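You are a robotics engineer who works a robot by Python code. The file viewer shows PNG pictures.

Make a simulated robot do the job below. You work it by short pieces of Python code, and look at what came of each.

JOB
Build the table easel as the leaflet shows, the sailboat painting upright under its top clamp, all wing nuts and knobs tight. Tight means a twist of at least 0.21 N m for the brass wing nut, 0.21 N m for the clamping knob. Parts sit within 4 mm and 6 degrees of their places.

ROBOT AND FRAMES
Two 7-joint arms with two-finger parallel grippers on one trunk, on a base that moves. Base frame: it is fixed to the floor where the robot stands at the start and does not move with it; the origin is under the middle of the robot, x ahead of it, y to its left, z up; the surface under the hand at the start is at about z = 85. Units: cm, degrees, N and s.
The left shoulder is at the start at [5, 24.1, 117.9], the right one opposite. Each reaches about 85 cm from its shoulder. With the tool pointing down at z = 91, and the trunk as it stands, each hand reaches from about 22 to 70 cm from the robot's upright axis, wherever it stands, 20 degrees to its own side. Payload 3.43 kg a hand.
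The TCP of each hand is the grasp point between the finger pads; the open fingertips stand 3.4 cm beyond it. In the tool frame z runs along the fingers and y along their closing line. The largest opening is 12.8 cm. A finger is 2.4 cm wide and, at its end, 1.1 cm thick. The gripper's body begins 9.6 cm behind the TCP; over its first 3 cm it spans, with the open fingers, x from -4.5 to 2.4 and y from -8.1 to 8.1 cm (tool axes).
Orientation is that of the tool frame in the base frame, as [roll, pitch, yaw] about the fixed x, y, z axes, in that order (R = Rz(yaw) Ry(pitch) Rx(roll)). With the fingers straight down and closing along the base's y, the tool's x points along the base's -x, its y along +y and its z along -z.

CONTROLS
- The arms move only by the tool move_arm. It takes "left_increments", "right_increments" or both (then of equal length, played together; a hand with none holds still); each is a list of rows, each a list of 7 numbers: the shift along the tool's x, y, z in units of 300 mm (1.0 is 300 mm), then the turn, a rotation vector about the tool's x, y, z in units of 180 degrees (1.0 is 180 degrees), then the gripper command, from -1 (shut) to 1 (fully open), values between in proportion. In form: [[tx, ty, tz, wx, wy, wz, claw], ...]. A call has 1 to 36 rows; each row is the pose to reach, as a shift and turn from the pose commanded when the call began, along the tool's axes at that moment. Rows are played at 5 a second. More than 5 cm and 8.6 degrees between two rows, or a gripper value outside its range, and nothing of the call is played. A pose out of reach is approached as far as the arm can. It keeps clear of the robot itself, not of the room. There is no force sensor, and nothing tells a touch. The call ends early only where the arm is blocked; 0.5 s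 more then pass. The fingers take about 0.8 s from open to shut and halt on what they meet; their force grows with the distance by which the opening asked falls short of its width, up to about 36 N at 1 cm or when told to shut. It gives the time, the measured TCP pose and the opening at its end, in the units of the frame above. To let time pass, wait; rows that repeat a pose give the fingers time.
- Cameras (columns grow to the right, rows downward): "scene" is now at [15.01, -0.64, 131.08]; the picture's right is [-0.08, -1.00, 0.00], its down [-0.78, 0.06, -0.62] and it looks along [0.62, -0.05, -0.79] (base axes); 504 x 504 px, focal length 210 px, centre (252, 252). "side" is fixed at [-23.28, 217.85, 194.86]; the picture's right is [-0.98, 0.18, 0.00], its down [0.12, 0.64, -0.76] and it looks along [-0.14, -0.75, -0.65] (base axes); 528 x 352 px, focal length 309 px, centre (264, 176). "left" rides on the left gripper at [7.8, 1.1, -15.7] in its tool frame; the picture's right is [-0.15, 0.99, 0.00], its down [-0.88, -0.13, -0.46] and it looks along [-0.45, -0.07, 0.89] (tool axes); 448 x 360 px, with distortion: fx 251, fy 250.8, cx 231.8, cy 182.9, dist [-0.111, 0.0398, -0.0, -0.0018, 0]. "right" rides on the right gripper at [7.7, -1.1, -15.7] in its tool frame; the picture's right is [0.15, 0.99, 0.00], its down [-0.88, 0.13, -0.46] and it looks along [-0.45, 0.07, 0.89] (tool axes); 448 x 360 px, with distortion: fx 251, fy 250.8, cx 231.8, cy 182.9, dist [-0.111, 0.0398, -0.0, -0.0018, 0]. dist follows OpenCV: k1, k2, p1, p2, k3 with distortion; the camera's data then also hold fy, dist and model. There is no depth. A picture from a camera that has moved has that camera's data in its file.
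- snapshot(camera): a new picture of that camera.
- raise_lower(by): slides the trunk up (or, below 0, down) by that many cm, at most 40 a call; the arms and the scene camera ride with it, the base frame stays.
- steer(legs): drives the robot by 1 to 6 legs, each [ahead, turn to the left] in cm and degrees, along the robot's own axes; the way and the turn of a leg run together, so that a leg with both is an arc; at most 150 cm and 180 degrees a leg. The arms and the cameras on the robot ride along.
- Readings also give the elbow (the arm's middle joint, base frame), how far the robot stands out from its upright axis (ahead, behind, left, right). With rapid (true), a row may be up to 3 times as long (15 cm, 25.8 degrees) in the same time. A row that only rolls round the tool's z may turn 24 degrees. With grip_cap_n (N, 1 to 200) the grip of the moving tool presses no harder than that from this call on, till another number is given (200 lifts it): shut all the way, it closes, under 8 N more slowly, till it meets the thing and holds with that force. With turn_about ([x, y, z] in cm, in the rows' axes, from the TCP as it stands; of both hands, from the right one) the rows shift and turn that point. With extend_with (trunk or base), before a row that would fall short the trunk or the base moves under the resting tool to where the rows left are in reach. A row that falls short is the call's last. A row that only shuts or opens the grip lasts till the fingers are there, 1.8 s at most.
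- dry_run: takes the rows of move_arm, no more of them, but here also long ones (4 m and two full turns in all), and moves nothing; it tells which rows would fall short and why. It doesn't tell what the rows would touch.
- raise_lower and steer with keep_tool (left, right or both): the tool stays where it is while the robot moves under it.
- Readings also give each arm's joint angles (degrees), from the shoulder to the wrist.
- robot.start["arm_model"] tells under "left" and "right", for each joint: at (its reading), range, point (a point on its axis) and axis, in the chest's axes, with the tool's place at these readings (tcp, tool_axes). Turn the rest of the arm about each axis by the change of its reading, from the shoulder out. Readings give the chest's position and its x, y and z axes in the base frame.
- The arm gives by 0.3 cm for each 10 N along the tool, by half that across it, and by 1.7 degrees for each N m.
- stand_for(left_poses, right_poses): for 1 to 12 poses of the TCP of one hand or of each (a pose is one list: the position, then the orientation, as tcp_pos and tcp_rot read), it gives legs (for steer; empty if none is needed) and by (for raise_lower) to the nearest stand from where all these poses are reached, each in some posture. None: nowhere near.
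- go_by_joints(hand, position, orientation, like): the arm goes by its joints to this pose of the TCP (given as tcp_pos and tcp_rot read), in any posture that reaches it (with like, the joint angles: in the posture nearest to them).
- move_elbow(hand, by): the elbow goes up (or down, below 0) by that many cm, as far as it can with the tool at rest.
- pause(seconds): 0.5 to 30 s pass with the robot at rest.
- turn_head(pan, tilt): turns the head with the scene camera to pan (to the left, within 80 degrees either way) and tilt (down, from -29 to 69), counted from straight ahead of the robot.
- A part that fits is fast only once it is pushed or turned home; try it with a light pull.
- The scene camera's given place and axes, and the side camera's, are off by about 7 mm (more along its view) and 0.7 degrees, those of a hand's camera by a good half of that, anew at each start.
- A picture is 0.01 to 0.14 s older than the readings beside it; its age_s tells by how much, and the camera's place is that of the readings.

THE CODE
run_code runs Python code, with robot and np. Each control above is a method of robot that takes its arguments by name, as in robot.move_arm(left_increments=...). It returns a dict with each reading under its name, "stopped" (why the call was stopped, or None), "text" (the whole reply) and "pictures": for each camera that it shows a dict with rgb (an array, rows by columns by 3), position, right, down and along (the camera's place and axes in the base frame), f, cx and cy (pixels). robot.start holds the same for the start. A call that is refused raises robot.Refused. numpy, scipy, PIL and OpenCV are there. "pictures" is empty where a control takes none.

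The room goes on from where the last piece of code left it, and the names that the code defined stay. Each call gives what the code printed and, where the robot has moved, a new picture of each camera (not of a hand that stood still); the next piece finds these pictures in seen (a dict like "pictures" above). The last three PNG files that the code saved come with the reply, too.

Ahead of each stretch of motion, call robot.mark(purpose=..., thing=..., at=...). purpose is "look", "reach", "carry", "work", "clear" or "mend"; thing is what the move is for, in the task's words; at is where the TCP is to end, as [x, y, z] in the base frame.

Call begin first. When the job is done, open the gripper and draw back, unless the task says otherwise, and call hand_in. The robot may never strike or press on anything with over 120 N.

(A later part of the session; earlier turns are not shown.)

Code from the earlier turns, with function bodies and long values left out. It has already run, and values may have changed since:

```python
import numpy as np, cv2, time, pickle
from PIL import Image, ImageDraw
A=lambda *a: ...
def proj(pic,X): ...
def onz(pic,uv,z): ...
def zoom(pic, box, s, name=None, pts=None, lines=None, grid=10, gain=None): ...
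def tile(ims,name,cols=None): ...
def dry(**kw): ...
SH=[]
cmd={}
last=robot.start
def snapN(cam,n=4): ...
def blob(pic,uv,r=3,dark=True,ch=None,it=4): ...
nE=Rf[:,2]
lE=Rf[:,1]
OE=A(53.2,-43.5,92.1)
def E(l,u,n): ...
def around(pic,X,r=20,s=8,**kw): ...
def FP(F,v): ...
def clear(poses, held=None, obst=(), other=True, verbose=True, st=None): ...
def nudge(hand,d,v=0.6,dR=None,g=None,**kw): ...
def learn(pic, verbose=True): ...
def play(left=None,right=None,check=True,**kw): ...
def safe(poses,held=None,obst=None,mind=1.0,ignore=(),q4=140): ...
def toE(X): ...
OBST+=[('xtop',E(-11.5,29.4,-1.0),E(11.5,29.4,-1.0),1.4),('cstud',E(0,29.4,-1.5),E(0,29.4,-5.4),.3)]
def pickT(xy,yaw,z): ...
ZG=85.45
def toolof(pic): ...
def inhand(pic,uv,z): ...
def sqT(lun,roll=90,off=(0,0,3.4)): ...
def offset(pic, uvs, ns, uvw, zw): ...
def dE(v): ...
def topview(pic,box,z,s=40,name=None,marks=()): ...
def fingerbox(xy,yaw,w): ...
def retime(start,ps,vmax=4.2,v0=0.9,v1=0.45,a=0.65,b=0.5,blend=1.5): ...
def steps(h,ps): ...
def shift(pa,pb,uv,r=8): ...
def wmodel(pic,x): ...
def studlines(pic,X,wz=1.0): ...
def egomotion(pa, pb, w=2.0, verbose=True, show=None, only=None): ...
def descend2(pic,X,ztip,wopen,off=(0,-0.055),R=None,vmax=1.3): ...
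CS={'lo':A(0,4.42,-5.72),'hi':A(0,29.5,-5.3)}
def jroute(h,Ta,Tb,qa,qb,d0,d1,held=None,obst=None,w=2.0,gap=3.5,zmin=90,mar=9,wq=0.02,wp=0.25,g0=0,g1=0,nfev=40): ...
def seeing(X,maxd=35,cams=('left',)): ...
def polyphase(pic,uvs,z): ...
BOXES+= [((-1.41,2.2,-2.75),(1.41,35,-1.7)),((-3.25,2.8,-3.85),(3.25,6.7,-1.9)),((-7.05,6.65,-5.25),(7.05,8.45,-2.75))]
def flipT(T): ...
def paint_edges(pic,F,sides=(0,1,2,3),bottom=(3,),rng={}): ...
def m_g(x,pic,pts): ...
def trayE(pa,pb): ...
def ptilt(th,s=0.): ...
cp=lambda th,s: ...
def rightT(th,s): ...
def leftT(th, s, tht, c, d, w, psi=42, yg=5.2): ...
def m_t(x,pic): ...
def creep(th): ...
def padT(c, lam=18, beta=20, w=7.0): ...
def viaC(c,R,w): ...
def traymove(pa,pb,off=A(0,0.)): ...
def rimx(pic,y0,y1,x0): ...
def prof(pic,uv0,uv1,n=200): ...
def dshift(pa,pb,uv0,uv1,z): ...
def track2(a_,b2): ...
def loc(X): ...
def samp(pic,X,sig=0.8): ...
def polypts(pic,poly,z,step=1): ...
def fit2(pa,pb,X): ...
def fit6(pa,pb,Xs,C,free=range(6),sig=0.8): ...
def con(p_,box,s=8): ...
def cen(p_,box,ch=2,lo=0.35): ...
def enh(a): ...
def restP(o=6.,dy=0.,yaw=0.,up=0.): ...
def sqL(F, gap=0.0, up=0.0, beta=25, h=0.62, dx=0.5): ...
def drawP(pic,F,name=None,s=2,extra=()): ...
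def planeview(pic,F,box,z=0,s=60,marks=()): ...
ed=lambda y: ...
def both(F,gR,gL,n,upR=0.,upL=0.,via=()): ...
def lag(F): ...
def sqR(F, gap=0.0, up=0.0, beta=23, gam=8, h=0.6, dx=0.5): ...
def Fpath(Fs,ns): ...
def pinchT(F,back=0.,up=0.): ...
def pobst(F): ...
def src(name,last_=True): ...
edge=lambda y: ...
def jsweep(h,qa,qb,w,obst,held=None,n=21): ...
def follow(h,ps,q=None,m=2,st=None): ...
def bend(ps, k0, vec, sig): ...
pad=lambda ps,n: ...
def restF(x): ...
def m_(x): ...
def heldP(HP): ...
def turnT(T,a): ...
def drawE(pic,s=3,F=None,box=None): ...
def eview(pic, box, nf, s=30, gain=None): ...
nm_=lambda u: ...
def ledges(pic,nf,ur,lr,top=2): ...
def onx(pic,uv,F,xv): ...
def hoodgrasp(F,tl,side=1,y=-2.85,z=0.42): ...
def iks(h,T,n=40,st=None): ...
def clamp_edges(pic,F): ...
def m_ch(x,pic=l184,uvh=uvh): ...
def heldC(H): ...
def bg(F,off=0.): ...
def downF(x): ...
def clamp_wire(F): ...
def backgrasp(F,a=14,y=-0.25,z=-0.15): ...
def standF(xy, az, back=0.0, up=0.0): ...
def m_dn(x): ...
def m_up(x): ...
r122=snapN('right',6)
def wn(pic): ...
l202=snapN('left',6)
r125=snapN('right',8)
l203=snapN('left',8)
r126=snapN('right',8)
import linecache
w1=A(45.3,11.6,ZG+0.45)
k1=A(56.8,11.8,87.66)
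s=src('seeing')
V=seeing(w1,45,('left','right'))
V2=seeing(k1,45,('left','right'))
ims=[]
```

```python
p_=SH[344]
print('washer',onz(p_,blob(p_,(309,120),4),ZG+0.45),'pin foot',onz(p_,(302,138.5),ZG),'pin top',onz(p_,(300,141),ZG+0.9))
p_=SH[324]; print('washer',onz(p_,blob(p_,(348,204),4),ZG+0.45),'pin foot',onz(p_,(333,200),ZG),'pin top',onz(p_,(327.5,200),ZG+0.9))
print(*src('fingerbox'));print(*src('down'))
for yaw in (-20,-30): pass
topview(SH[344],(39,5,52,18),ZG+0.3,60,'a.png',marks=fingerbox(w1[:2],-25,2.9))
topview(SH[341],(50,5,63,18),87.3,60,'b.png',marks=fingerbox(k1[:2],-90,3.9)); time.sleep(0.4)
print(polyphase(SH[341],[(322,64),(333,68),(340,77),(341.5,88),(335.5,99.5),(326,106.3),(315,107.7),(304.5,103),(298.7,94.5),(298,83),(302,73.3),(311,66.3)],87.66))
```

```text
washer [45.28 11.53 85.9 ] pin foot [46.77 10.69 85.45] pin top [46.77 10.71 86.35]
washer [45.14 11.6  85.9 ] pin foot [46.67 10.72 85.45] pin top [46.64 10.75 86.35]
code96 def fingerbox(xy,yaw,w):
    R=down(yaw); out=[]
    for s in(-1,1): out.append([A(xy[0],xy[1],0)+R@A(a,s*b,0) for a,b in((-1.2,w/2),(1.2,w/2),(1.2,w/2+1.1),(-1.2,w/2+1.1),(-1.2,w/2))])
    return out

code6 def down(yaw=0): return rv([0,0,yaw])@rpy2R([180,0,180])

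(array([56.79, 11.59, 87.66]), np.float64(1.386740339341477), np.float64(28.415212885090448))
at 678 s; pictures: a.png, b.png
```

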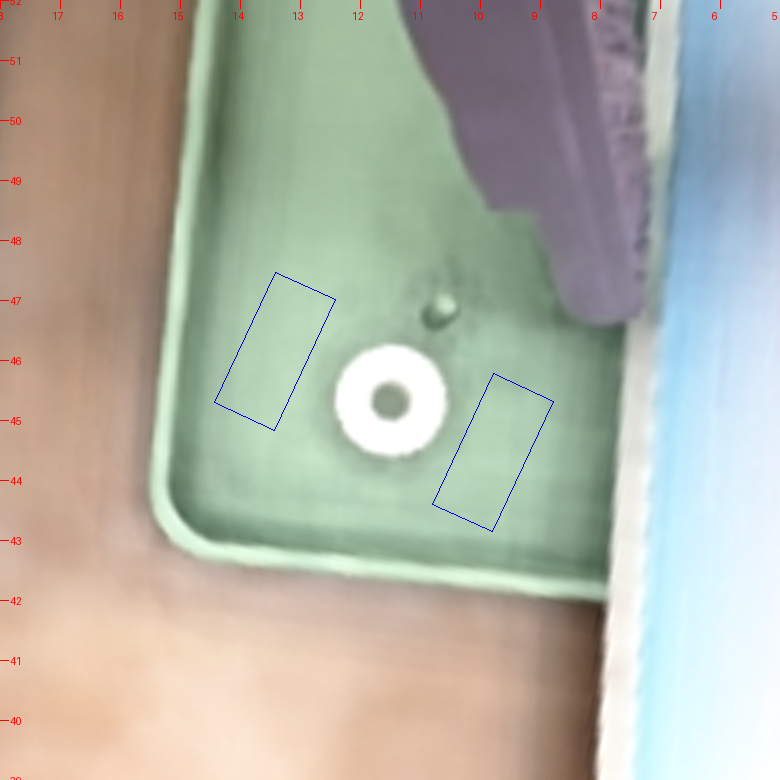

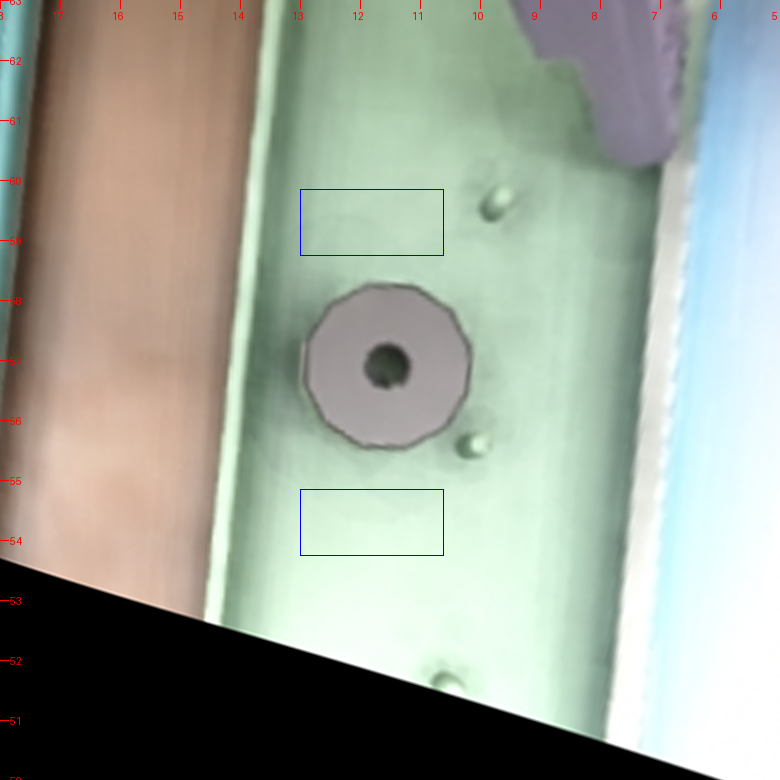

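```python
OBST+=[('clamp',E(-2.6,27.6,-3.0),E(2.6,27.6,-3.0),0.7),('clamp',E(-2.6,30.9,-2.9),E(2.6,30.9,-2.9),0.7),('hood',E(-2.6,26.1,-3.95),E(2.6,26.1,-3.95),1.15)]
w1=A(45.25,11.56,ZG+0.45)
for yaw in (-12,-30,168):
    Tg=pickT(w1,yaw,ZG+0.02); print(yaw,iks('left',Tg))
print('stud',iks('left',sqT(CS['hi'],0)))
for roll in (-90,-80,-70): print(roll,iks('left',sqT(CS['hi']+A(0,0,-1.4),roll)))
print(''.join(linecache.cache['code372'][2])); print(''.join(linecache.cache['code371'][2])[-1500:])
```

```text
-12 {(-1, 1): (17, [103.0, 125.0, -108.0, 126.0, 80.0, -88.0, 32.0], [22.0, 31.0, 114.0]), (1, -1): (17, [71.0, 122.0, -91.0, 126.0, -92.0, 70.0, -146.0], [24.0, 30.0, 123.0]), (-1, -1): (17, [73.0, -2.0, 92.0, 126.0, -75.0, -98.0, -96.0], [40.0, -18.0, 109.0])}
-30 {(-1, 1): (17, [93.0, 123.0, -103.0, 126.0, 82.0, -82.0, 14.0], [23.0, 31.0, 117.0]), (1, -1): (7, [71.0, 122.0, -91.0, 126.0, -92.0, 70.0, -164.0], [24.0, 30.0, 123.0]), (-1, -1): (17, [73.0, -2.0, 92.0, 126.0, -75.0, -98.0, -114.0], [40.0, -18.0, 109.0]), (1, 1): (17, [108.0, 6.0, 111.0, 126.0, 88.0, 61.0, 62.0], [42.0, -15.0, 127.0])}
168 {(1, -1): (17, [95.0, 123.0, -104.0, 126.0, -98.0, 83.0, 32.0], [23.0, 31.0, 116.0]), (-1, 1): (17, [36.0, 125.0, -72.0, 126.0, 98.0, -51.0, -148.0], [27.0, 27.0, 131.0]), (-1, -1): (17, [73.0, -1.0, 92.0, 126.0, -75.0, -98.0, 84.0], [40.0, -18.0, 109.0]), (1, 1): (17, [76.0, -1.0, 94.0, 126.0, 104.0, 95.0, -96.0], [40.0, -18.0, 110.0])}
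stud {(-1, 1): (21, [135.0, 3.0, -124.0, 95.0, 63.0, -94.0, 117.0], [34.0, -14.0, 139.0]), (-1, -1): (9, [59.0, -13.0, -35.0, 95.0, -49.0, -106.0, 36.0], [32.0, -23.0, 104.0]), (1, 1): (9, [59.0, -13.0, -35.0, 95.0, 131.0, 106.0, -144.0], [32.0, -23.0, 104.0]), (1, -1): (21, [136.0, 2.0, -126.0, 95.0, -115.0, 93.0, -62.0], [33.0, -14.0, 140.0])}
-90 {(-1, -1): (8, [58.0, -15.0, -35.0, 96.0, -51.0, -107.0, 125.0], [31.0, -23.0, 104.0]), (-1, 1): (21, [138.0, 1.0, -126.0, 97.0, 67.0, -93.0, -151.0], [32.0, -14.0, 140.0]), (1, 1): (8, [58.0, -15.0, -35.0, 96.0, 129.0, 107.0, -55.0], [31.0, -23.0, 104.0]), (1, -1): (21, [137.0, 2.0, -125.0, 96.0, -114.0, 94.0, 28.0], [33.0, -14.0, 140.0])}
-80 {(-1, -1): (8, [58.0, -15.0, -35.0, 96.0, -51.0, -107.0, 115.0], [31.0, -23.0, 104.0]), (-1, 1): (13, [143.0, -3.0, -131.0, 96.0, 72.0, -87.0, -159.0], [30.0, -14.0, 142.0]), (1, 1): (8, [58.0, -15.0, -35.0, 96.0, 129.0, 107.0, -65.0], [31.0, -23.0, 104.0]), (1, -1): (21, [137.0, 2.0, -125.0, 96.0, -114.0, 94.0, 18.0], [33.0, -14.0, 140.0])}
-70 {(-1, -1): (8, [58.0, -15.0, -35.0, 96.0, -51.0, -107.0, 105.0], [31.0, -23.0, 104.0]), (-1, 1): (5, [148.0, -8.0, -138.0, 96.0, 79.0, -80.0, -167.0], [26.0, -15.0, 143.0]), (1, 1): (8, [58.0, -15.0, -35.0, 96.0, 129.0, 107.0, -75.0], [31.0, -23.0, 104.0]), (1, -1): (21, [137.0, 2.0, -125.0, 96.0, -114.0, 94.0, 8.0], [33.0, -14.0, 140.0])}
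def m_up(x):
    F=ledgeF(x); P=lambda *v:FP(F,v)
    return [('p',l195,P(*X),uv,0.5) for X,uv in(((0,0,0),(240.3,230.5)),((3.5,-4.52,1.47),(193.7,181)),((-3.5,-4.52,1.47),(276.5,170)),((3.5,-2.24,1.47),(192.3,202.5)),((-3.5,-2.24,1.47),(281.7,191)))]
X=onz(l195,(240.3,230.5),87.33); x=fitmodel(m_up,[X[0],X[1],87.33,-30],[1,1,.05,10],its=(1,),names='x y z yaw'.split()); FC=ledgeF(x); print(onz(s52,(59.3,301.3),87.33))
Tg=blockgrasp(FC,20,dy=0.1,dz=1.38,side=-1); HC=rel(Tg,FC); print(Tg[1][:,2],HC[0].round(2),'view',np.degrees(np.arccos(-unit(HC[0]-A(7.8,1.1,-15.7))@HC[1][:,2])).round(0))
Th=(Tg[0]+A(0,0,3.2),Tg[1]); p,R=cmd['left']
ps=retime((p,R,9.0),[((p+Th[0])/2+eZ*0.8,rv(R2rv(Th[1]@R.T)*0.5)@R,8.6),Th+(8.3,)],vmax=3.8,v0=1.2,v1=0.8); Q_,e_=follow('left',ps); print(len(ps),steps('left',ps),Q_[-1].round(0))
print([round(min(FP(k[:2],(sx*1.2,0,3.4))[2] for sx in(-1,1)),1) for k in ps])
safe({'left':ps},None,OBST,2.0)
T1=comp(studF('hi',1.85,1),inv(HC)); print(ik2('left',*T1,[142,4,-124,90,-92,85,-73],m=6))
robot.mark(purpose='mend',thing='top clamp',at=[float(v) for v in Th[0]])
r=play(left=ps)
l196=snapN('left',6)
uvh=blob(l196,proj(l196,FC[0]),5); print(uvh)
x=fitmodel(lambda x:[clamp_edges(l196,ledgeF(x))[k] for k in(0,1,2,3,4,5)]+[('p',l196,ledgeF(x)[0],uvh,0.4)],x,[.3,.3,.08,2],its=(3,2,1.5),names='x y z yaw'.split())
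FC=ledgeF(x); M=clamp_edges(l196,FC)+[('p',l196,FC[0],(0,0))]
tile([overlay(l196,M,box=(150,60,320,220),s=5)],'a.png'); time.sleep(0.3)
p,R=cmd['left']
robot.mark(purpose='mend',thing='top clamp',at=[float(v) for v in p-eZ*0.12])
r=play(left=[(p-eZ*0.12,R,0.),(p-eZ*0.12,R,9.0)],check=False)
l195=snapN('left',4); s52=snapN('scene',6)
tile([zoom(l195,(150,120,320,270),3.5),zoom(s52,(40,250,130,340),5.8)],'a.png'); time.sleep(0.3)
at 678 s; pictures: none, as the robot has not moved
```

```python
p,R=cmd['left']; Trel=(p-0.22*nE,R); Tout=(Trel[0]-3.6*nE,R)
qa=A(last['left_joint angles'])
cands={}
for yaw,qb in ((-10,[71,122,-91,126,-92,70,-146]),(168,[95,123,-104,126,-98,83,32])):
    Tg=pickT(w1,yaw,ZG+0.02); Th=(Tg[0]+A(0,0,3.2),Tg[1])
    W=jroute('left',Tout,Th,qa,A(qb,float) if False else np.array(qb,float),-3*nE+1.5*lE,(0,0,4),w=7.8,g0=7.8,g1=2.7)
    ps=retime((Trel[0],Trel[1],7.8),[Tout+(7.8,)]+W,vmax=4.2,v0=0.9,v1=0.8)
    print(yaw,len(ps),steps('left',ps)); w=clear({'left':ps},None,OBST); print(dry(left=ps)[:600]); cands[yaw]=(Tg,Th,ps)
```

```text
jroute cost 99 length 65 q mid [114.  68. -90. 131. -94. 102. -88.]
-10 20 (np.float64(4.194964010917372), np.float64(5.001208773458345))
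rows 20 ik {'left': 0.01} closest [((0.4, 0), ('left', 'finger', 'xtop')), ((0.6, 0), ('left', 'finger', 'clamp')), ((1.3, 0), ('left', 'finger', 'hood')), ((2.0, 0), ('left', 'finger', 'nutTR')), ((2.1, 0), ('left', 'finger', 'mast')), ((2.2, 0), ('left', 'finger', 'nutTL'))]
   left q end [ 124.  128. -112.  127. -103.  107. -149.] min [ 124.   11. -113.   82. -108.   92. -149.] max [ 133.  128. -105.  135.  -91.  108.  -75.]
every row is in reach
jroute cost 233 length 97 q mid [ 127.   45. -116.  122.  -87.  105.   14.]
168 28 (np.float64(3.2582325205759273), np.float64(7.598555120040003))
rows 28 ik {'left': 0.02} closest [((0.4, 0), ('left', 'finger', 'xtop')), ((0.6, 0), ('left', 'finger', 'clamp')), ((1.3, 0), ('left', 'finger', 'hood')), ((2.0, 0), ('left', 'finger', 'nutTR')), ((2.1, 0), ('left', 'finger', 'mast')), ((2.2, 0), ('left', 'finger', 'nutTL'))]
   left q end [ 124.  128. -112.  127. -103.  107.   29.] min [ 124.   10. -119.   82. -108.   92.  -82.] max [ 132.  128. -108.  134.  -88.  112.   37.]
every row is in reach
at 678 s; pictures: scene, side
```

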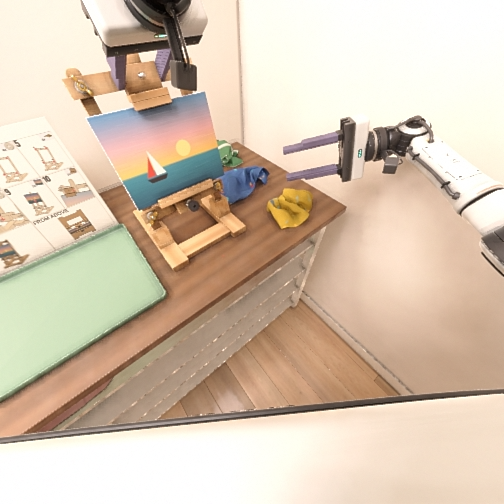

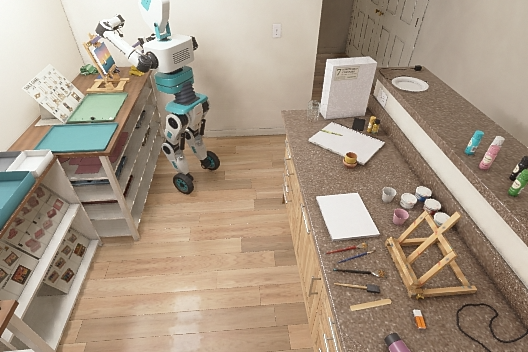

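```python
Tg,Th,ps=cands[-10]
robot.mark(purpose='clear',thing='top clamp',at=[float(v) for v in Tout[0]])
r=play(left=[(Trel[0],Trel[1],0.),(Trel[0],Trel[1],7.8)],check=False)
l204=snapN('left',6); r127=snapN('right',8)
print('easel vs undeflected',shift(r125,r127,(368,155),8),'vs before',shift(r122,r127,(368,155),8),'painting',shift(r122,r127,(286,57),9),'hood',shift(r125,r127,(355,95),6))
print('left: hood',shift(l203,l204,(268,98),6),shift(l203,l204,(176,112),6),'stud',shift(l203,l204,(231,165),6),'nut',shift(l203,l204,(349,148),8))
tile([zoom(l204,(150,80,310,240),4,grid=20),zoom(r127,(330,50,410,130),8,grid=10)],'a.png',2); time.sleep(0.4)
```

```text
t 679.1 stopped None base [-2.37, -14.52, -40.3] chest z 117.96
  left [ 53.87 -43.95 122.84] [-179.7, 57.8, 174.2] w 7.75 q [128.9, 11.7, -112.0, 81.7, -108.1, 91.6, -83.1] err(tool) [-0.   -0.02 -0.04] [ 0.02  0.21 -0.08]
shots [('left', 405)]
shots [('right', 406)]
easel vs undeflected [ 0.09 -0.03] vs before [ 0.45 -0.34] painting [0.18 0.12] hood [-0.54 -2.18]
left: hood [ 0.12 -1.97] [ 0.23 -2.28] stud [ 1.32 -0.6 ] nut [ 1.56 -0.44]
at 679 s; pictures: scene, left, side, a.png
```

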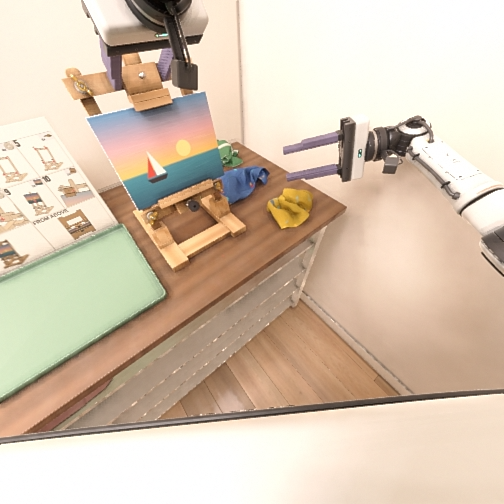

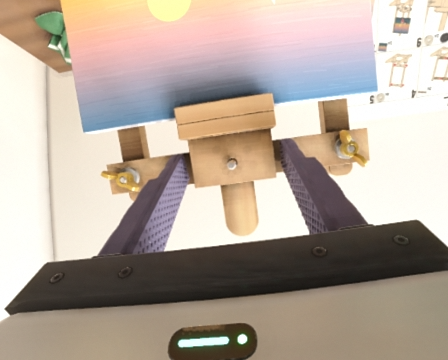

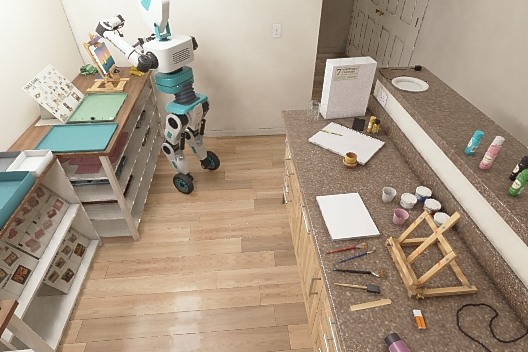

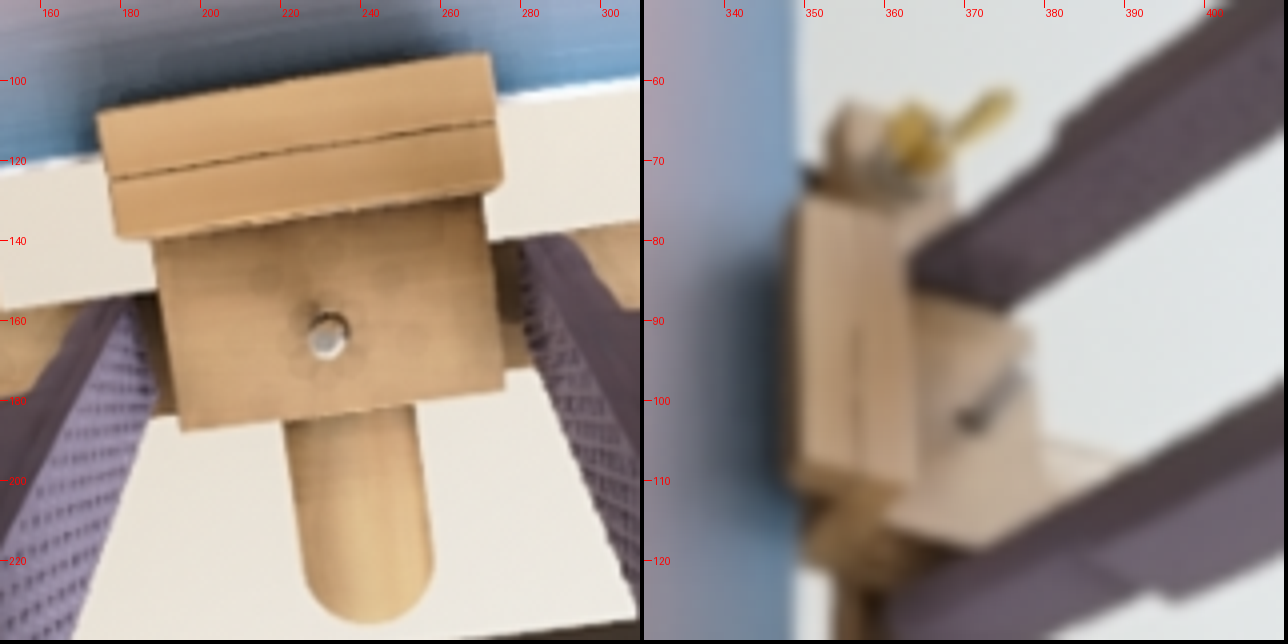

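```python
print(*src('partlook')); print(*src('clamp_edges')); print(*src('studF'))
tile([zoom(p_,(340,62,395,128),8,grid=10) for p_ in (r125,r126,r127)]+[zoom(p_,(170,85,285,200),3.83,grid=10) for p_ in (l202,l203,l204)],'a.png',3); time.sleep(0.4)
for nm,uv in (('hood far corner',(349,76)),('hood near corner',(349,109)),('hood near up',(363,110)),('plate near top',(373,118)),('plate far top',(378,91)),('stud',(372,101))):
    print(nm,shift(r125,r127,uv,4))
```

```text
code227 def partlook(pl,H,st,pr=None,r=12,s=24,box2=(150,100,320,240)):
    F=comp(toolof(pl),H); print('hole in E',toE(F[0]),'rot',R2rv(studF(st,0,np.sign(F[1][:,1]@uE))[1].T@F[1]),'err',cerr(pl))
    c=proj(pl,F[0]); box=(c[0]-r,c[1]-r,c[0]+r,c[1]+r); X=E(*CS[st])
    L=[ringp(pl,F[0],F[1][:,0],F[1][:,1],.36),ringp(pl,FP(F,(0,0,-1)),F[1][:,0],F[1][:,1],.36),ringp(pl,X,lE,uE,.2)]
    ims=[zoom(pl,box,s,grid=5),zoom(pl,box,s,grid=5,lines=L)]
    if pr is not None:
        c=proj(pr,X); ims.append(zoom(pr,(c[0]-36,c[1]-36,c[0]+36,c[1]+36),8,grid=10))
    tile(ims,'a.png',3); time.sleep(0.3); return F

code353 def clamp_edges(pic,F):
    P=lambda *v: FP(F,v); hw,b,s0,s1,sz,sl=[CD[k] for k in('hw','b','s0','s1','sz','sl')]; o=-0.04
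    return [('e',pic,P(-hw,b,0),P(hw,b,0)),('e',pic,P(-hw,b,0),P(-hw,-1.2,0),dict(n=6)),('e',pic,P(hw,b,0),P(hw,-1.2,0),dict(n=6)),('e',pic,P(o-sl,-s1,sz),P(o+sl,-s1,sz)),('e',pic,P(o-sl,-s0,sz),P(o-sl,-s1,sz),dict(n=4)),('e',pic,P(o+sl,-s0,sz),P(o+sl,-s1,sz),dict(n=4))]

code222 def studF(st,gap,up=-1): 
    z=-nE; y=up*uE; return E(*CS[st])-gap*nE,np.column_stack([np.cross(y,z),y,z])

hood far corner [-0.2  -0.07]
hood near corner [-0.41  0.38]
hood near up [-1.37  0.21]
plate near top [-0.67  2.52]
plate far top [-2.27 -1.2 ]
stud [-1.55  0.58]
at 679 s; pictures: a.png
```

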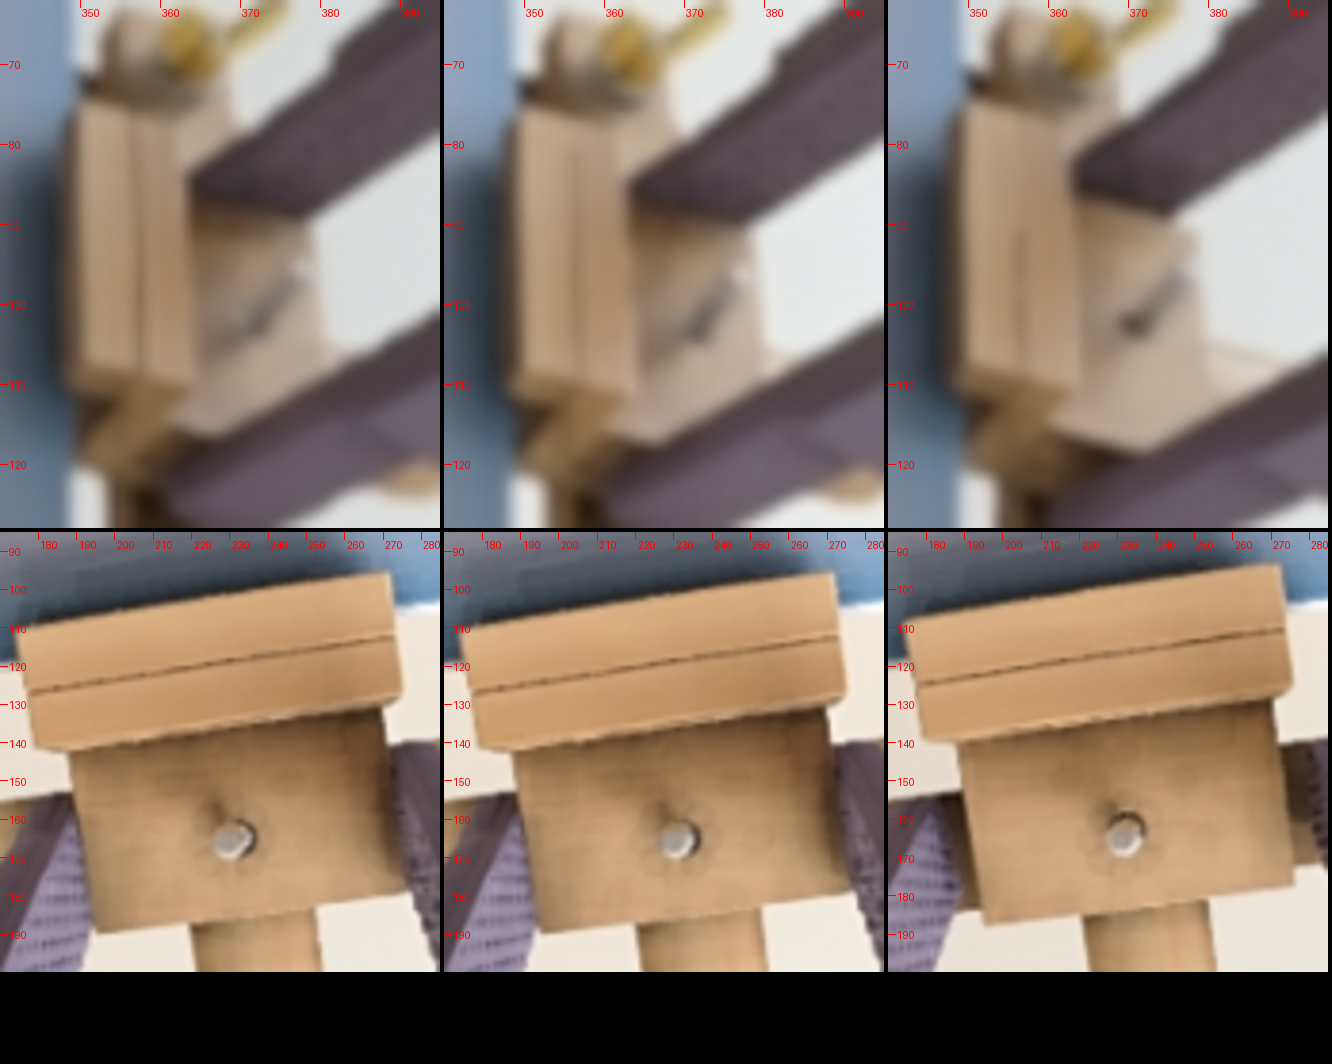

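```python
learn(l204)
p,R=cmd['left']; Tout=(p-3.6*nE,R)
W=jroute('left',Tout,Th,A(last['left_joint angles']),np.array([71,122,-91,126,-92,70,-146.]),-3*nE+1.5*lE,(0,0,4),w=7.8,g0=7.8,g1=2.7)
ps=retime((p,R,7.8),[Tout+(7.8,)]+W,vmax=4.2,v0=0.9,v1=0.8); print(len(ps),steps('left',ps))
safe({'left':ps[3:]},None,None,1.2)
robot.mark(purpose='reach',thing='washer',at=[float(v) for v in Th[0]])
r=play(left=ps)
l205=snapN('left',6); r128=snapN('right',8); s54=snapN('scene',4); learn(l205)
uv=blob(l205,proj(l205,w1),3); X=onz(l205,uv,w1[2]); print(uv,X)
print('easel',shift(r127,r128,(368,155),8),'hood',shift(r127,r128,(349,109),4))
tile([around(l205,w1,r=60,s=6,grid=10,pts=proj(l205,w1[None])),zoom(r128,(330,50,410,130),9,grid=10)],'a.png',2)
topview(l205,(39,5,52,18),ZG+0.02,60,'b.png',marks=fingerbox(X[:2],-10,2.7)); time.sleep(0.4)
```

```text
learn [ 0.02  0.04  0.01 -0.04  0.03 -0.  ] err now [0.05 0.14 0.03] [ 0.05  0.1  -0.04]
jroute cost 100 length 65 q mid [114.  67. -89. 131. -94. 103. -89.]
20 (np.float64(4.195079799963681), np.float64(5.0617240410720825))
rows 17 ik {'left': 0.01} closest [((3.2, 16), ('left', 'finger', 'table')), ((3.7, 0), ('left', 'finger', 'hood')), ((3.9, 0), ('left', 'finger', 'cstud')), ((4.7, 0), ('left', 'finger', 'nutTL')), ((4.7, 0), ('left', 'finger', 'paint')), ((5.1, 0), ('left', 'finger', 'clamp'))]
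   left q end [ 124.  129. -112.  127. -103.  107. -149.] min [ 124.   17. -113.   97. -103.   95. -149.] max [ 133.  129. -105.  135.  -91.  109.  -75.]
t 683.5 stopped None base [-2.37, -14.52, -40.3] chest z 117.92
  left [45.2  11.6  91.99] [180.0, -0.1, 170.0] w 2.73 q [104.9, 125.3, -102.7, 127.4, -97.2, 94.8, -146.8] err(tool) [0.06 0.03 0.08] [-0.   0.1 -0. ]
shots [('left', 407)]
shots [('right', 408)]
shots [('scene', 409)]
learn [ 0.05  0.03 -0.    0.02 -0.02 -0.03] err now [ 0.03  0.06 -0.05] [-0.1  -0.03  0.04]
[231.48 148.5 ] [45.21 11.52 85.9 ]
easel [-0.11  0.08] hood [-0.22  0.38]
at 684 s; pictures: scene, left, side, a.png, b.png
```

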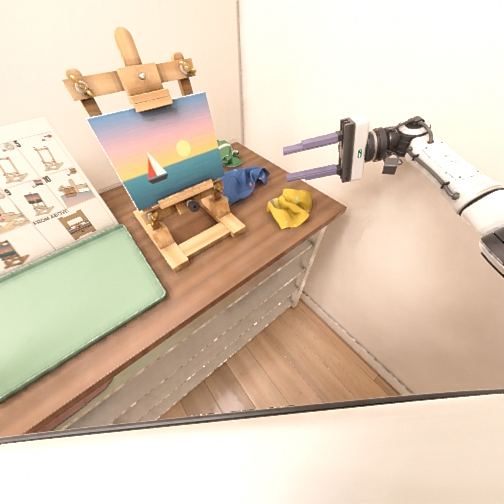

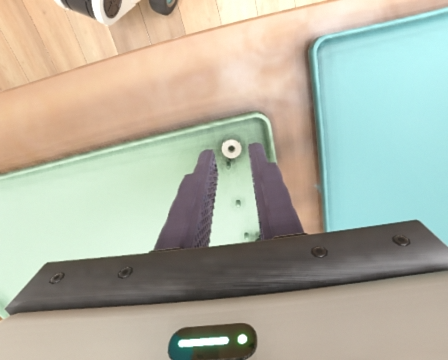

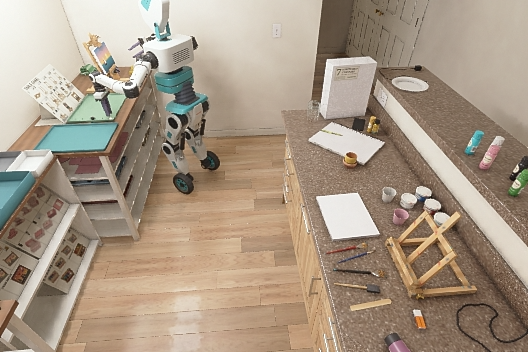

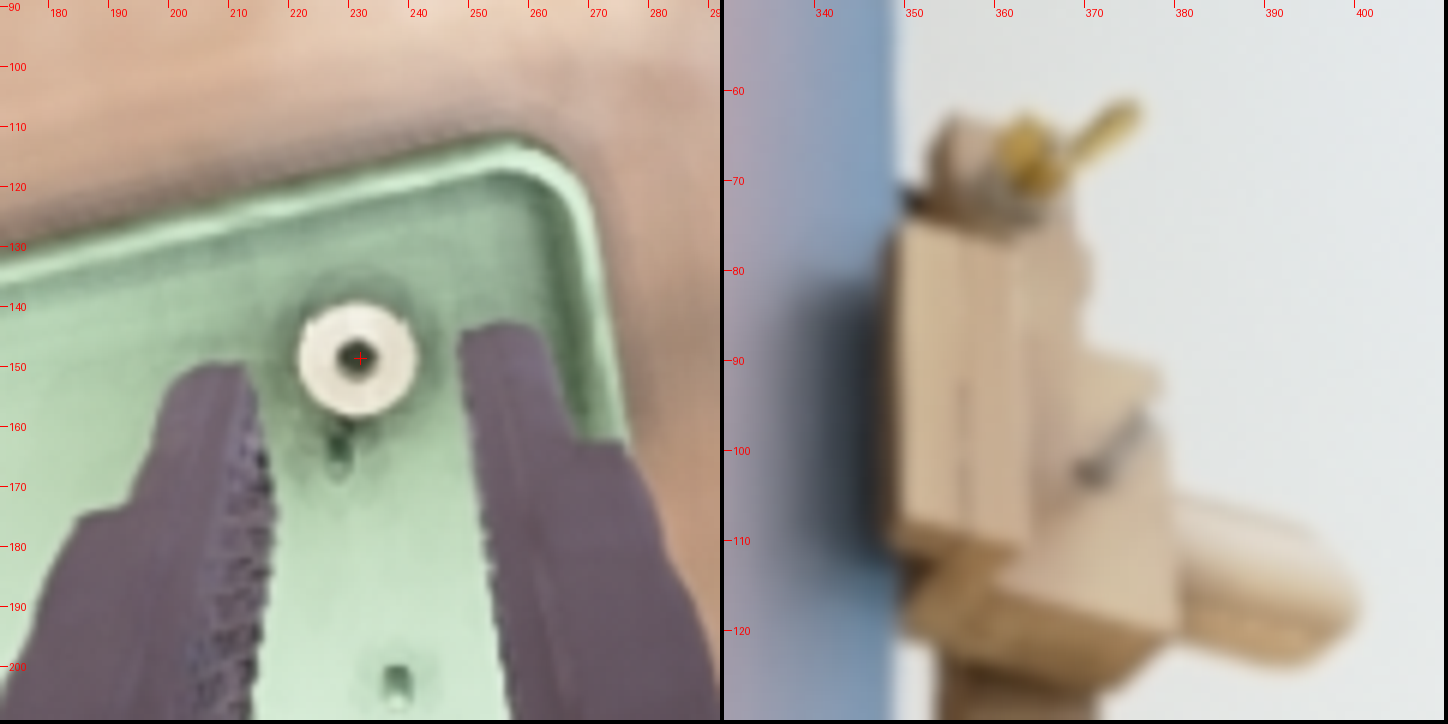

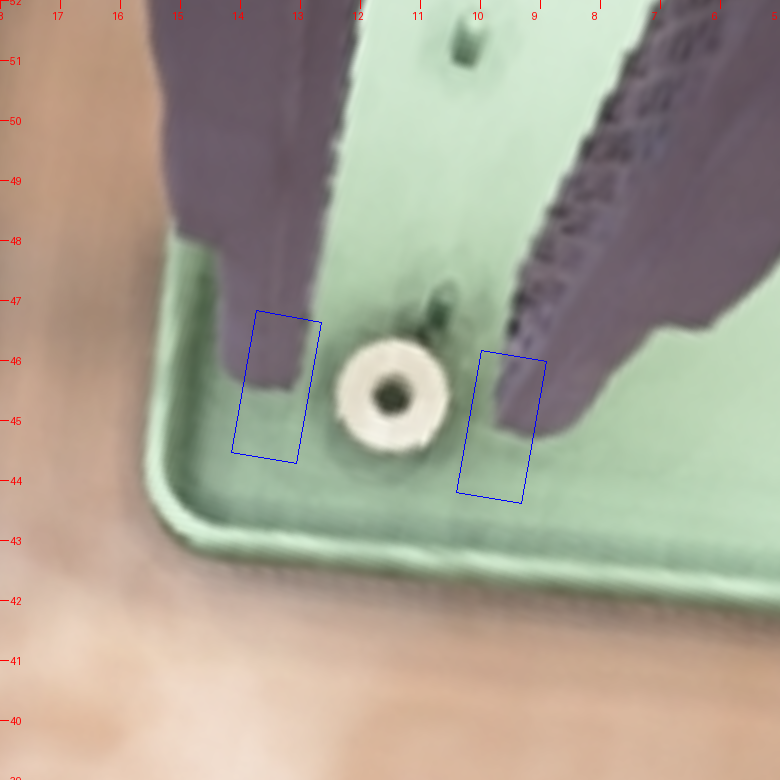

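```python
Tgp,pd=descend2(l205,X,ZG+0.02,2.7)
Rp=cmd['left'][1]; wh0=A(0,-0.055,3.18)
def washer_carry(T0,wh,q0):
    T1=sqT(CS['hi']+A(0,0,-3.2),0,wh); Tu=(T0[0]+A(0,0,3.5),T0[1])
    W=jroute('left',Tu,T1,q0,np.array([132,10,-113,92,-107,93,-80.]),(0,0,4),-4*nE+1.5*lE,w=2.0,g0=0,g1=0)
    return T1,retime((T0[0],T0[1],0.),[Tu+(0.,)]+W,vmax=3.8,v0=0.9,v1=0.8)
T1,carry=washer_carry((Tgp,Rp),wh0,A(last['left_joint angles']))
print(len(pd),len(carry)); print(dry(left=pd[:-1]+[(k[0],k[1],2.7) for k in carry])[:400]); w=clear({'left':pd+carry},None,OBST)
robot.mark(purpose='reach',thing='washer',at=[float(v) for v in Tgp])
r=play(left=pd,grip_cap_n=200)
l206=snapN('left',6)
uv=blob(l206,(232.7,161.5),4); wh=inhand(l206,uv,3.18); print(uv,wh,'tip z',FP(toolof(l206),(0,0,3.4))[2])
tile([zoom(l206,(212,141,252,181),16,grid=5),zoom(l206,(212,141,252,181),16,grid=5,lines=wmodel(l206,[*wh,0]))],'a.png',2); time.sleep(0.4)
```

```text
jroute cost 108 length 64 q mid [ 120.   65.  -97.  133. -100.  103.  -85.]
5 21
every row is in reach
rows 26 ik {'left': 0.02} closest [((-0.0, 4), ('left', 'finger', 'table')), ((2.5, 25), ('left', 'finger', 'cstud')), ((3.8, 22), ('left', 'finger', 'hood')), ((4.3, 20), ('left', 'finger', 'paint')), ((4.6, 25), ('left', 'finger', 'clamp')), ((4.8, 25), ('left', 'finger', 'mast'))]
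   left q end [ 123.    8. -106.   98. -130.  111.  -70.] min [ 104.    8. -109.   98. -130.   89. -147.] max [123. 125. -91. 135. -93. 113. -69.]
t 685.4 stopped None base [-2.37, -14.52, -40.3] chest z 117.94
  left [45.25 11.67 88.8 ] [180.0, -0.1, 170.0] w 1.61 q [104.2, 125.4, -109.1, 126.7, -101.1, 89.0, -146.8] err(tool) [-0.03  0.16  0.07] [ 0.02  0.12 -0.03]
shots [('left', 410)]
[232.92 162.55] [-0.12 -0.05  3.18] tip z 85.38431336362797
at 685 s; pictures: scene, left, side, a.png
```

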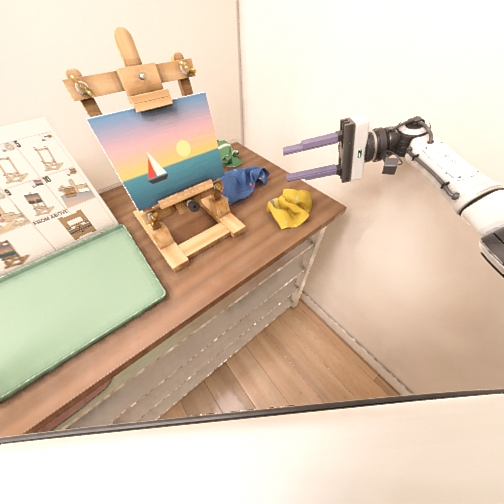

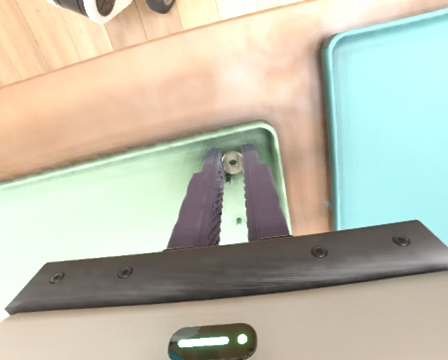

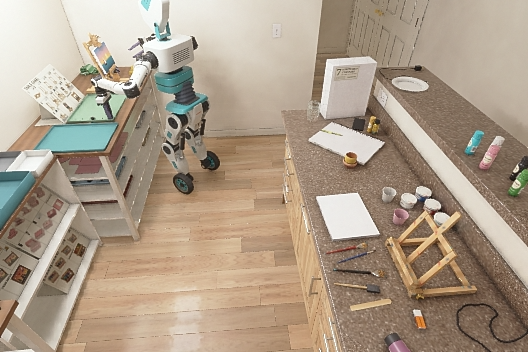

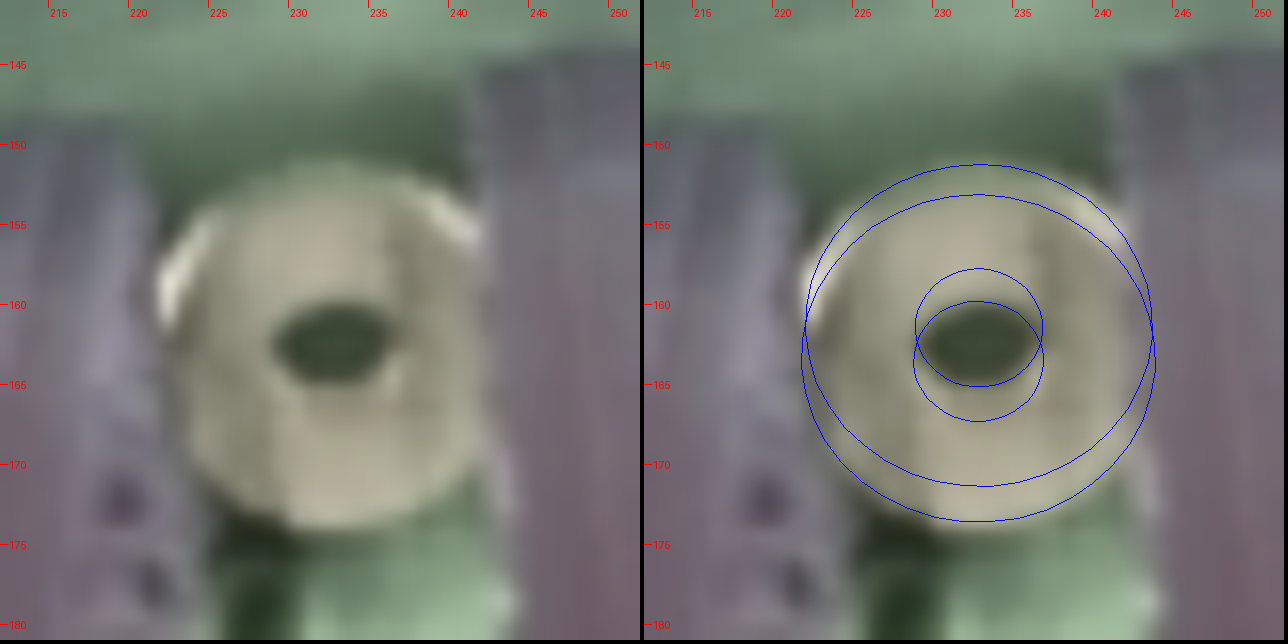

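```python
T1,carry=washer_carry(cmd['left'],wh,A(last['left_joint angles']))
print(len(carry),steps('left',carry)); safe({'left':carry[2:]},None,None,1.5,ignore=('table',))
robot.mark(purpose='carry',thing='washer',at=[float(v) for v in T1[0]])
r=play(left=carry,check=False)
l207=snapN('left',8); r129=snapN('right',8); learn(l207)
uvw=blob(l207,(232.9,162.5),4); print('washer px',uvw)
X=E(*CS['hi']); c=proj(l207,X); c2=proj(r129,X); print(c)
L=studlines(l207,X)[:2]+wmodel(l207,[*wh,0])
tile([zoom(l207,(208,128,258,178),12,grid=5),zoom(l207,(208,128,258,178),12,grid=5,lines=L),zoom(r129,(c2[0]-26,c2[1]-46,c2[0]+46,c2[1]+26),8,grid=10,pts=[c2,proj(r129,FP(toolof(l207),wh))])],'a.png',3); time.sleep(0.4)
```

```text
jroute cost 108 length 64 q mid [ 120.   65.  -97.  133. -101.  103.  -85.]
21 (np.float64(3.7943934320811055), np.float64(6.063681546600849))
rows 19 ik {'left': 0.02} closest [((2.5, 18), ('left', 'finger', 'cstud')), ((3.8, 15), ('left', 'finger', 'hood')), ((4.2, 13), ('left', 'finger', 'paint')), ((4.4, 0), ('left', 'finger', 'table')), ((4.6, 18), ('left', 'finger', 'clamp')), ((4.8, 18), ('left', 'finger', 'mast'))]
   left q end [ 123.    8. -106.   98. -130.  111.  -70.] min [ 106.    8. -106.   98. -130.   96. -145.] max [123. 124. -92. 135. -93. 113. -68.]
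t 690.0 stopped None base [-2.37, -14.52, -40.3] chest z 117.79
  left [ 47.54 -43.24 123.08] [-180.0, 78.0, 174.4] w 1.61 q [132.7, 3.8, -117.3, 97.4, -118.2, 102.1, -63.6] err(tool) [ 0.13 -0.12 -0.02] [-0.43  0.   -0.09]
shots [('left', 411)]
shots [('right', 412)]
learn [-0.01 -0.01 -0.01  0.01 -0.01  0.03] err now [-0.05 -0.02 -0.06] [-0.33  0.   -0.06]
washer px [233.82 166.25]
[233.17 150.25]
at 690 s; pictures: scene, left, side, a.png
```

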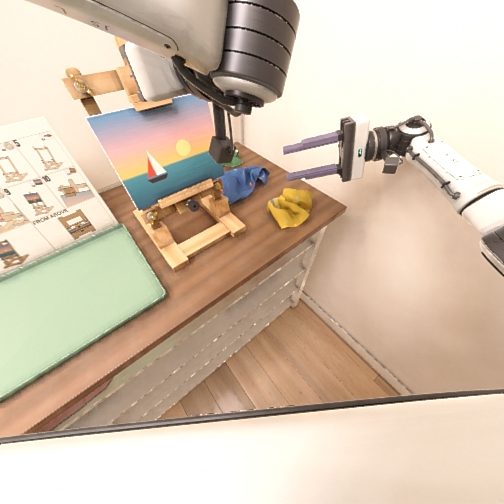

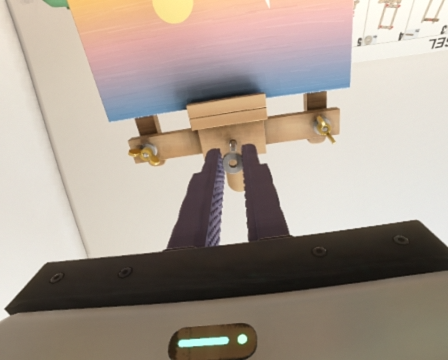

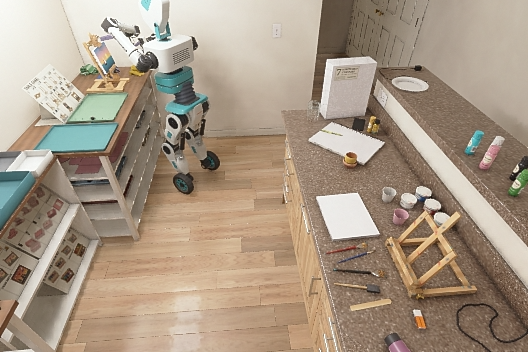

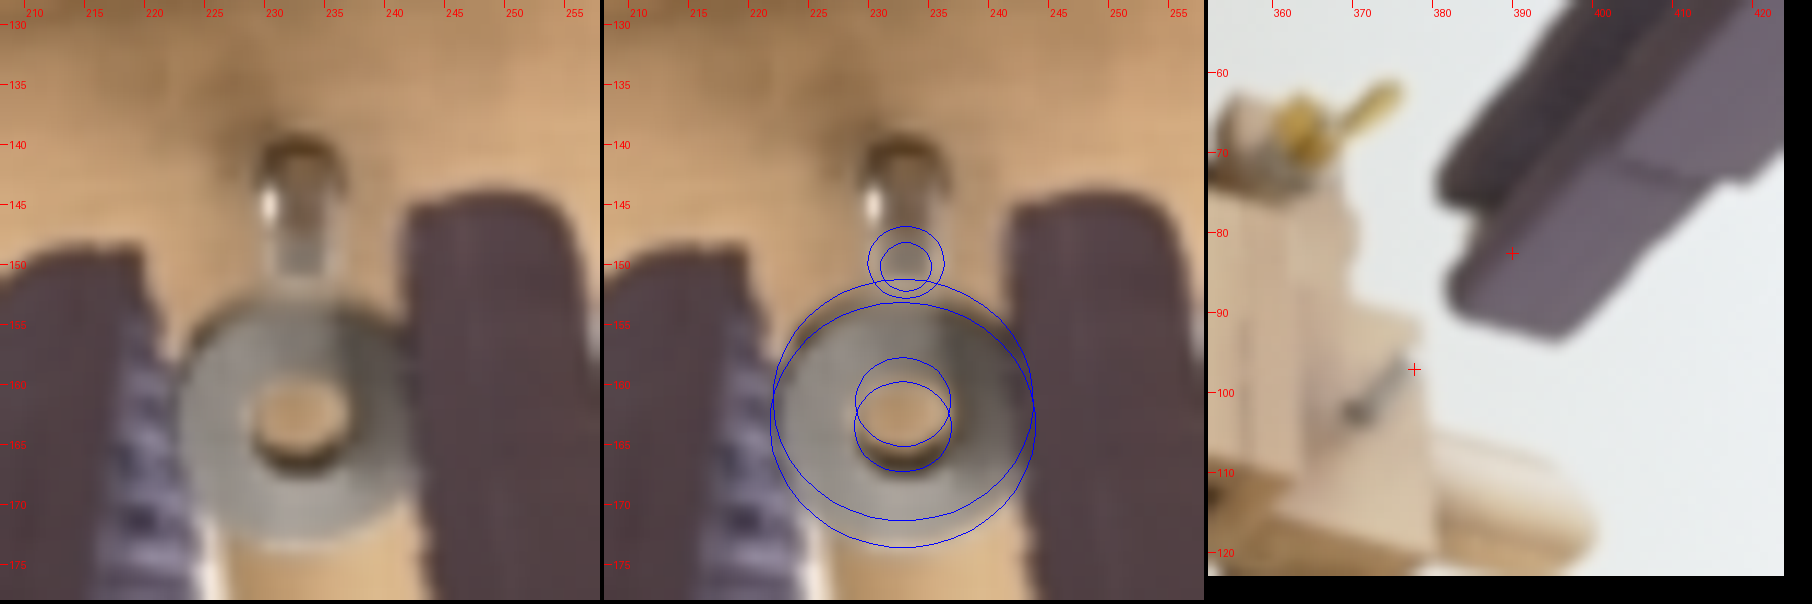

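```python
d,S_,w_=offset(l207,(232.9,149.9),-5.3,(232.92,162.55),3.18); print(d,S_)
print(*src('egomotion')); print([ (A(b[0]).tolist(),A(b[1]).tolist()) for b in BOXES])
robot.mark(purpose='carry',thing='washer',at=[float(v) for v in cmd['left'][0]+dE(d)])
nudge('left',dE(A(d[0],d[1],d[2]-0.55)),v=0.9,check=False)
l208=snapN('left',8); r130=snapN('right',6); x=egomotion(l207,l208,1.6); adv=toE(OE+toolof(l207)[1]@x[:3]); print('advance',adv,'left over',d-adv)
X=FP(toolof(l208),wh)+dE(d-adv)
L=studlines(l208,X)[:2]+wmodel(l208,[*wh,0])[2:]
tile([zoom(l208,(221,150,245,174),24,grid=5),zoom(l208,(221,150,245,174),24,grid=5,lines=L),zoom(r130,(c2[0]-36,c2[1]-36,c2[0]+36,c2[1]+36),8,grid=10)],'a.png',3); time.sleep(0.4)
```

```text
[-0.    0.04  3.24] [-0.07 29.4  -5.3 ]
code134 def egomotion(pa,pb,w=2.0,verbose=True,show=None,only=None):
    # motion of the tool from picture pa to pb, in the tool's axes at pa: shift (cm), turn (deg)
    def prep(p):
        g=cv2.cvtColor(p['rgb'],cv2.COLOR_RGB2GRAY).astype(np.float32); g=np.log(g+25); g=g-cv2.GaussianBlur(g,(0,0),6); return np.clip(128+g*260,0,255).astype(np.uint8)
    a,b=prep(pa),prep(pb); m=cv2.erode(handmask(w),np.ones((13,13),np.uint8)); m[:8]=0; m[:,:8]=0; m[:,-8:]=0
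    f0=cv2.goodFeaturesToTrack(a,150,0.02,7,mask=m,blockSize=5).reshape(-1,2); D=depthcast(pa,f0+0.5)
    g0=(proj(pb,D[:,:3])-0.5).astype(np.float32)
    f1,st,_=cv2.calcOpticalFlowPyrLK(a,b,f0,g0.copy(),winSize=(13,13),maxLevel=1,flags=cv2.OPTFLOW_USE_INITIAL_FLOW,criteria=(3,50,0.003))
    ok=(st.ravel()==1)&(np.linalg.norm(f1-g0,axis=1)<7)
    if only is not None: ok&=only(D)
    X=D[ok,:3]; uv=f1[ok]+0.5; T=toolof(pa); Tb=toolof(pb); x0=np.r_[T[1].T@(Tb[0]-T[0]),R2rv(T[1].T@Tb[1])]
    def f(x):
        Rd=T[1]@rv(x[3:])@T[1].T; Y=(X-T[0]-T[1]@x[:3])@Rd+T[0]
        return np.r_[((proj(pa,Y)-uv)/0.15).ravel(),(x[:3]-x0[:3])/0.15,(x[3:]-x0[3:])/0.3]
    s=least_squares(f,x0,loss='cauchy'); sd=np.sqrt(np.diag(np.linalg.pinv(s.jac.T@s.jac)))
    if verbose: print('ego',s.x.round(2),'sd',sd.round(2),'n',ok.sum(),'med %.2f'%(np.median(np.abs(s.fun))*0.15),'readings',x0.round(2))
    if show: zoom(pb,(0,0,448,360),2,show,pts=uv,grid=50)
    return s.x

[([8.5, 0.0, -0.7], [10.5, 32.2, 0.7]), ([-10.5, 0.0, -0.7], [-8.5, 32.2, 0.7]), ([-11.55, 3.0, -1.9], [11.55, 5.8, -0.8]), ([-11.55, 28.0, -1.5], [11.55, 30.8, -0.5]), ([7.7, -5.0, -1.7], [11.3, 0.0, 1.7]), ([-11.3, -5.0, -1.7], [-7.7, 0.0, 1.7]), ([-1.41, 2.2, -2.75], [1.41, 35.0, -1.7]), ([-3.25, 2.8, -3.85], [3.25, 6.7, -1.9]), ([-7.05, 6.65, -5.25], [7.05, 8.45, -2.75])]
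t 691.4 stopped None base [-2.37, -14.52, -40.3] chest z 117.79
  left [ 50.1  -43.43 122.63] [-180.0, 78.0, 174.4] w 1.61 q [131.6, 5.6, -119.4, 95.9, -120.5, 99.0, -64.9] err(tool) [ 0.07 -0.03 -0.1 ] [-0.4   0.01 -0.09]
shots [('left', 413)]
shots [('right', 414)]
ego [-0.09  0.1   2.67 -0.02  0.07  0.04] sd [0.01 0.01 0.02 0.03 0.06 0.04] n 45 med 0.25 readings [-0.24  0.16  2.59  0.04  0.05  0.06]
advance [0.12 0.09 2.67] left over [-0.12 -0.05  0.56]
at 691 s; pictures: scene, left, side, a.png
```

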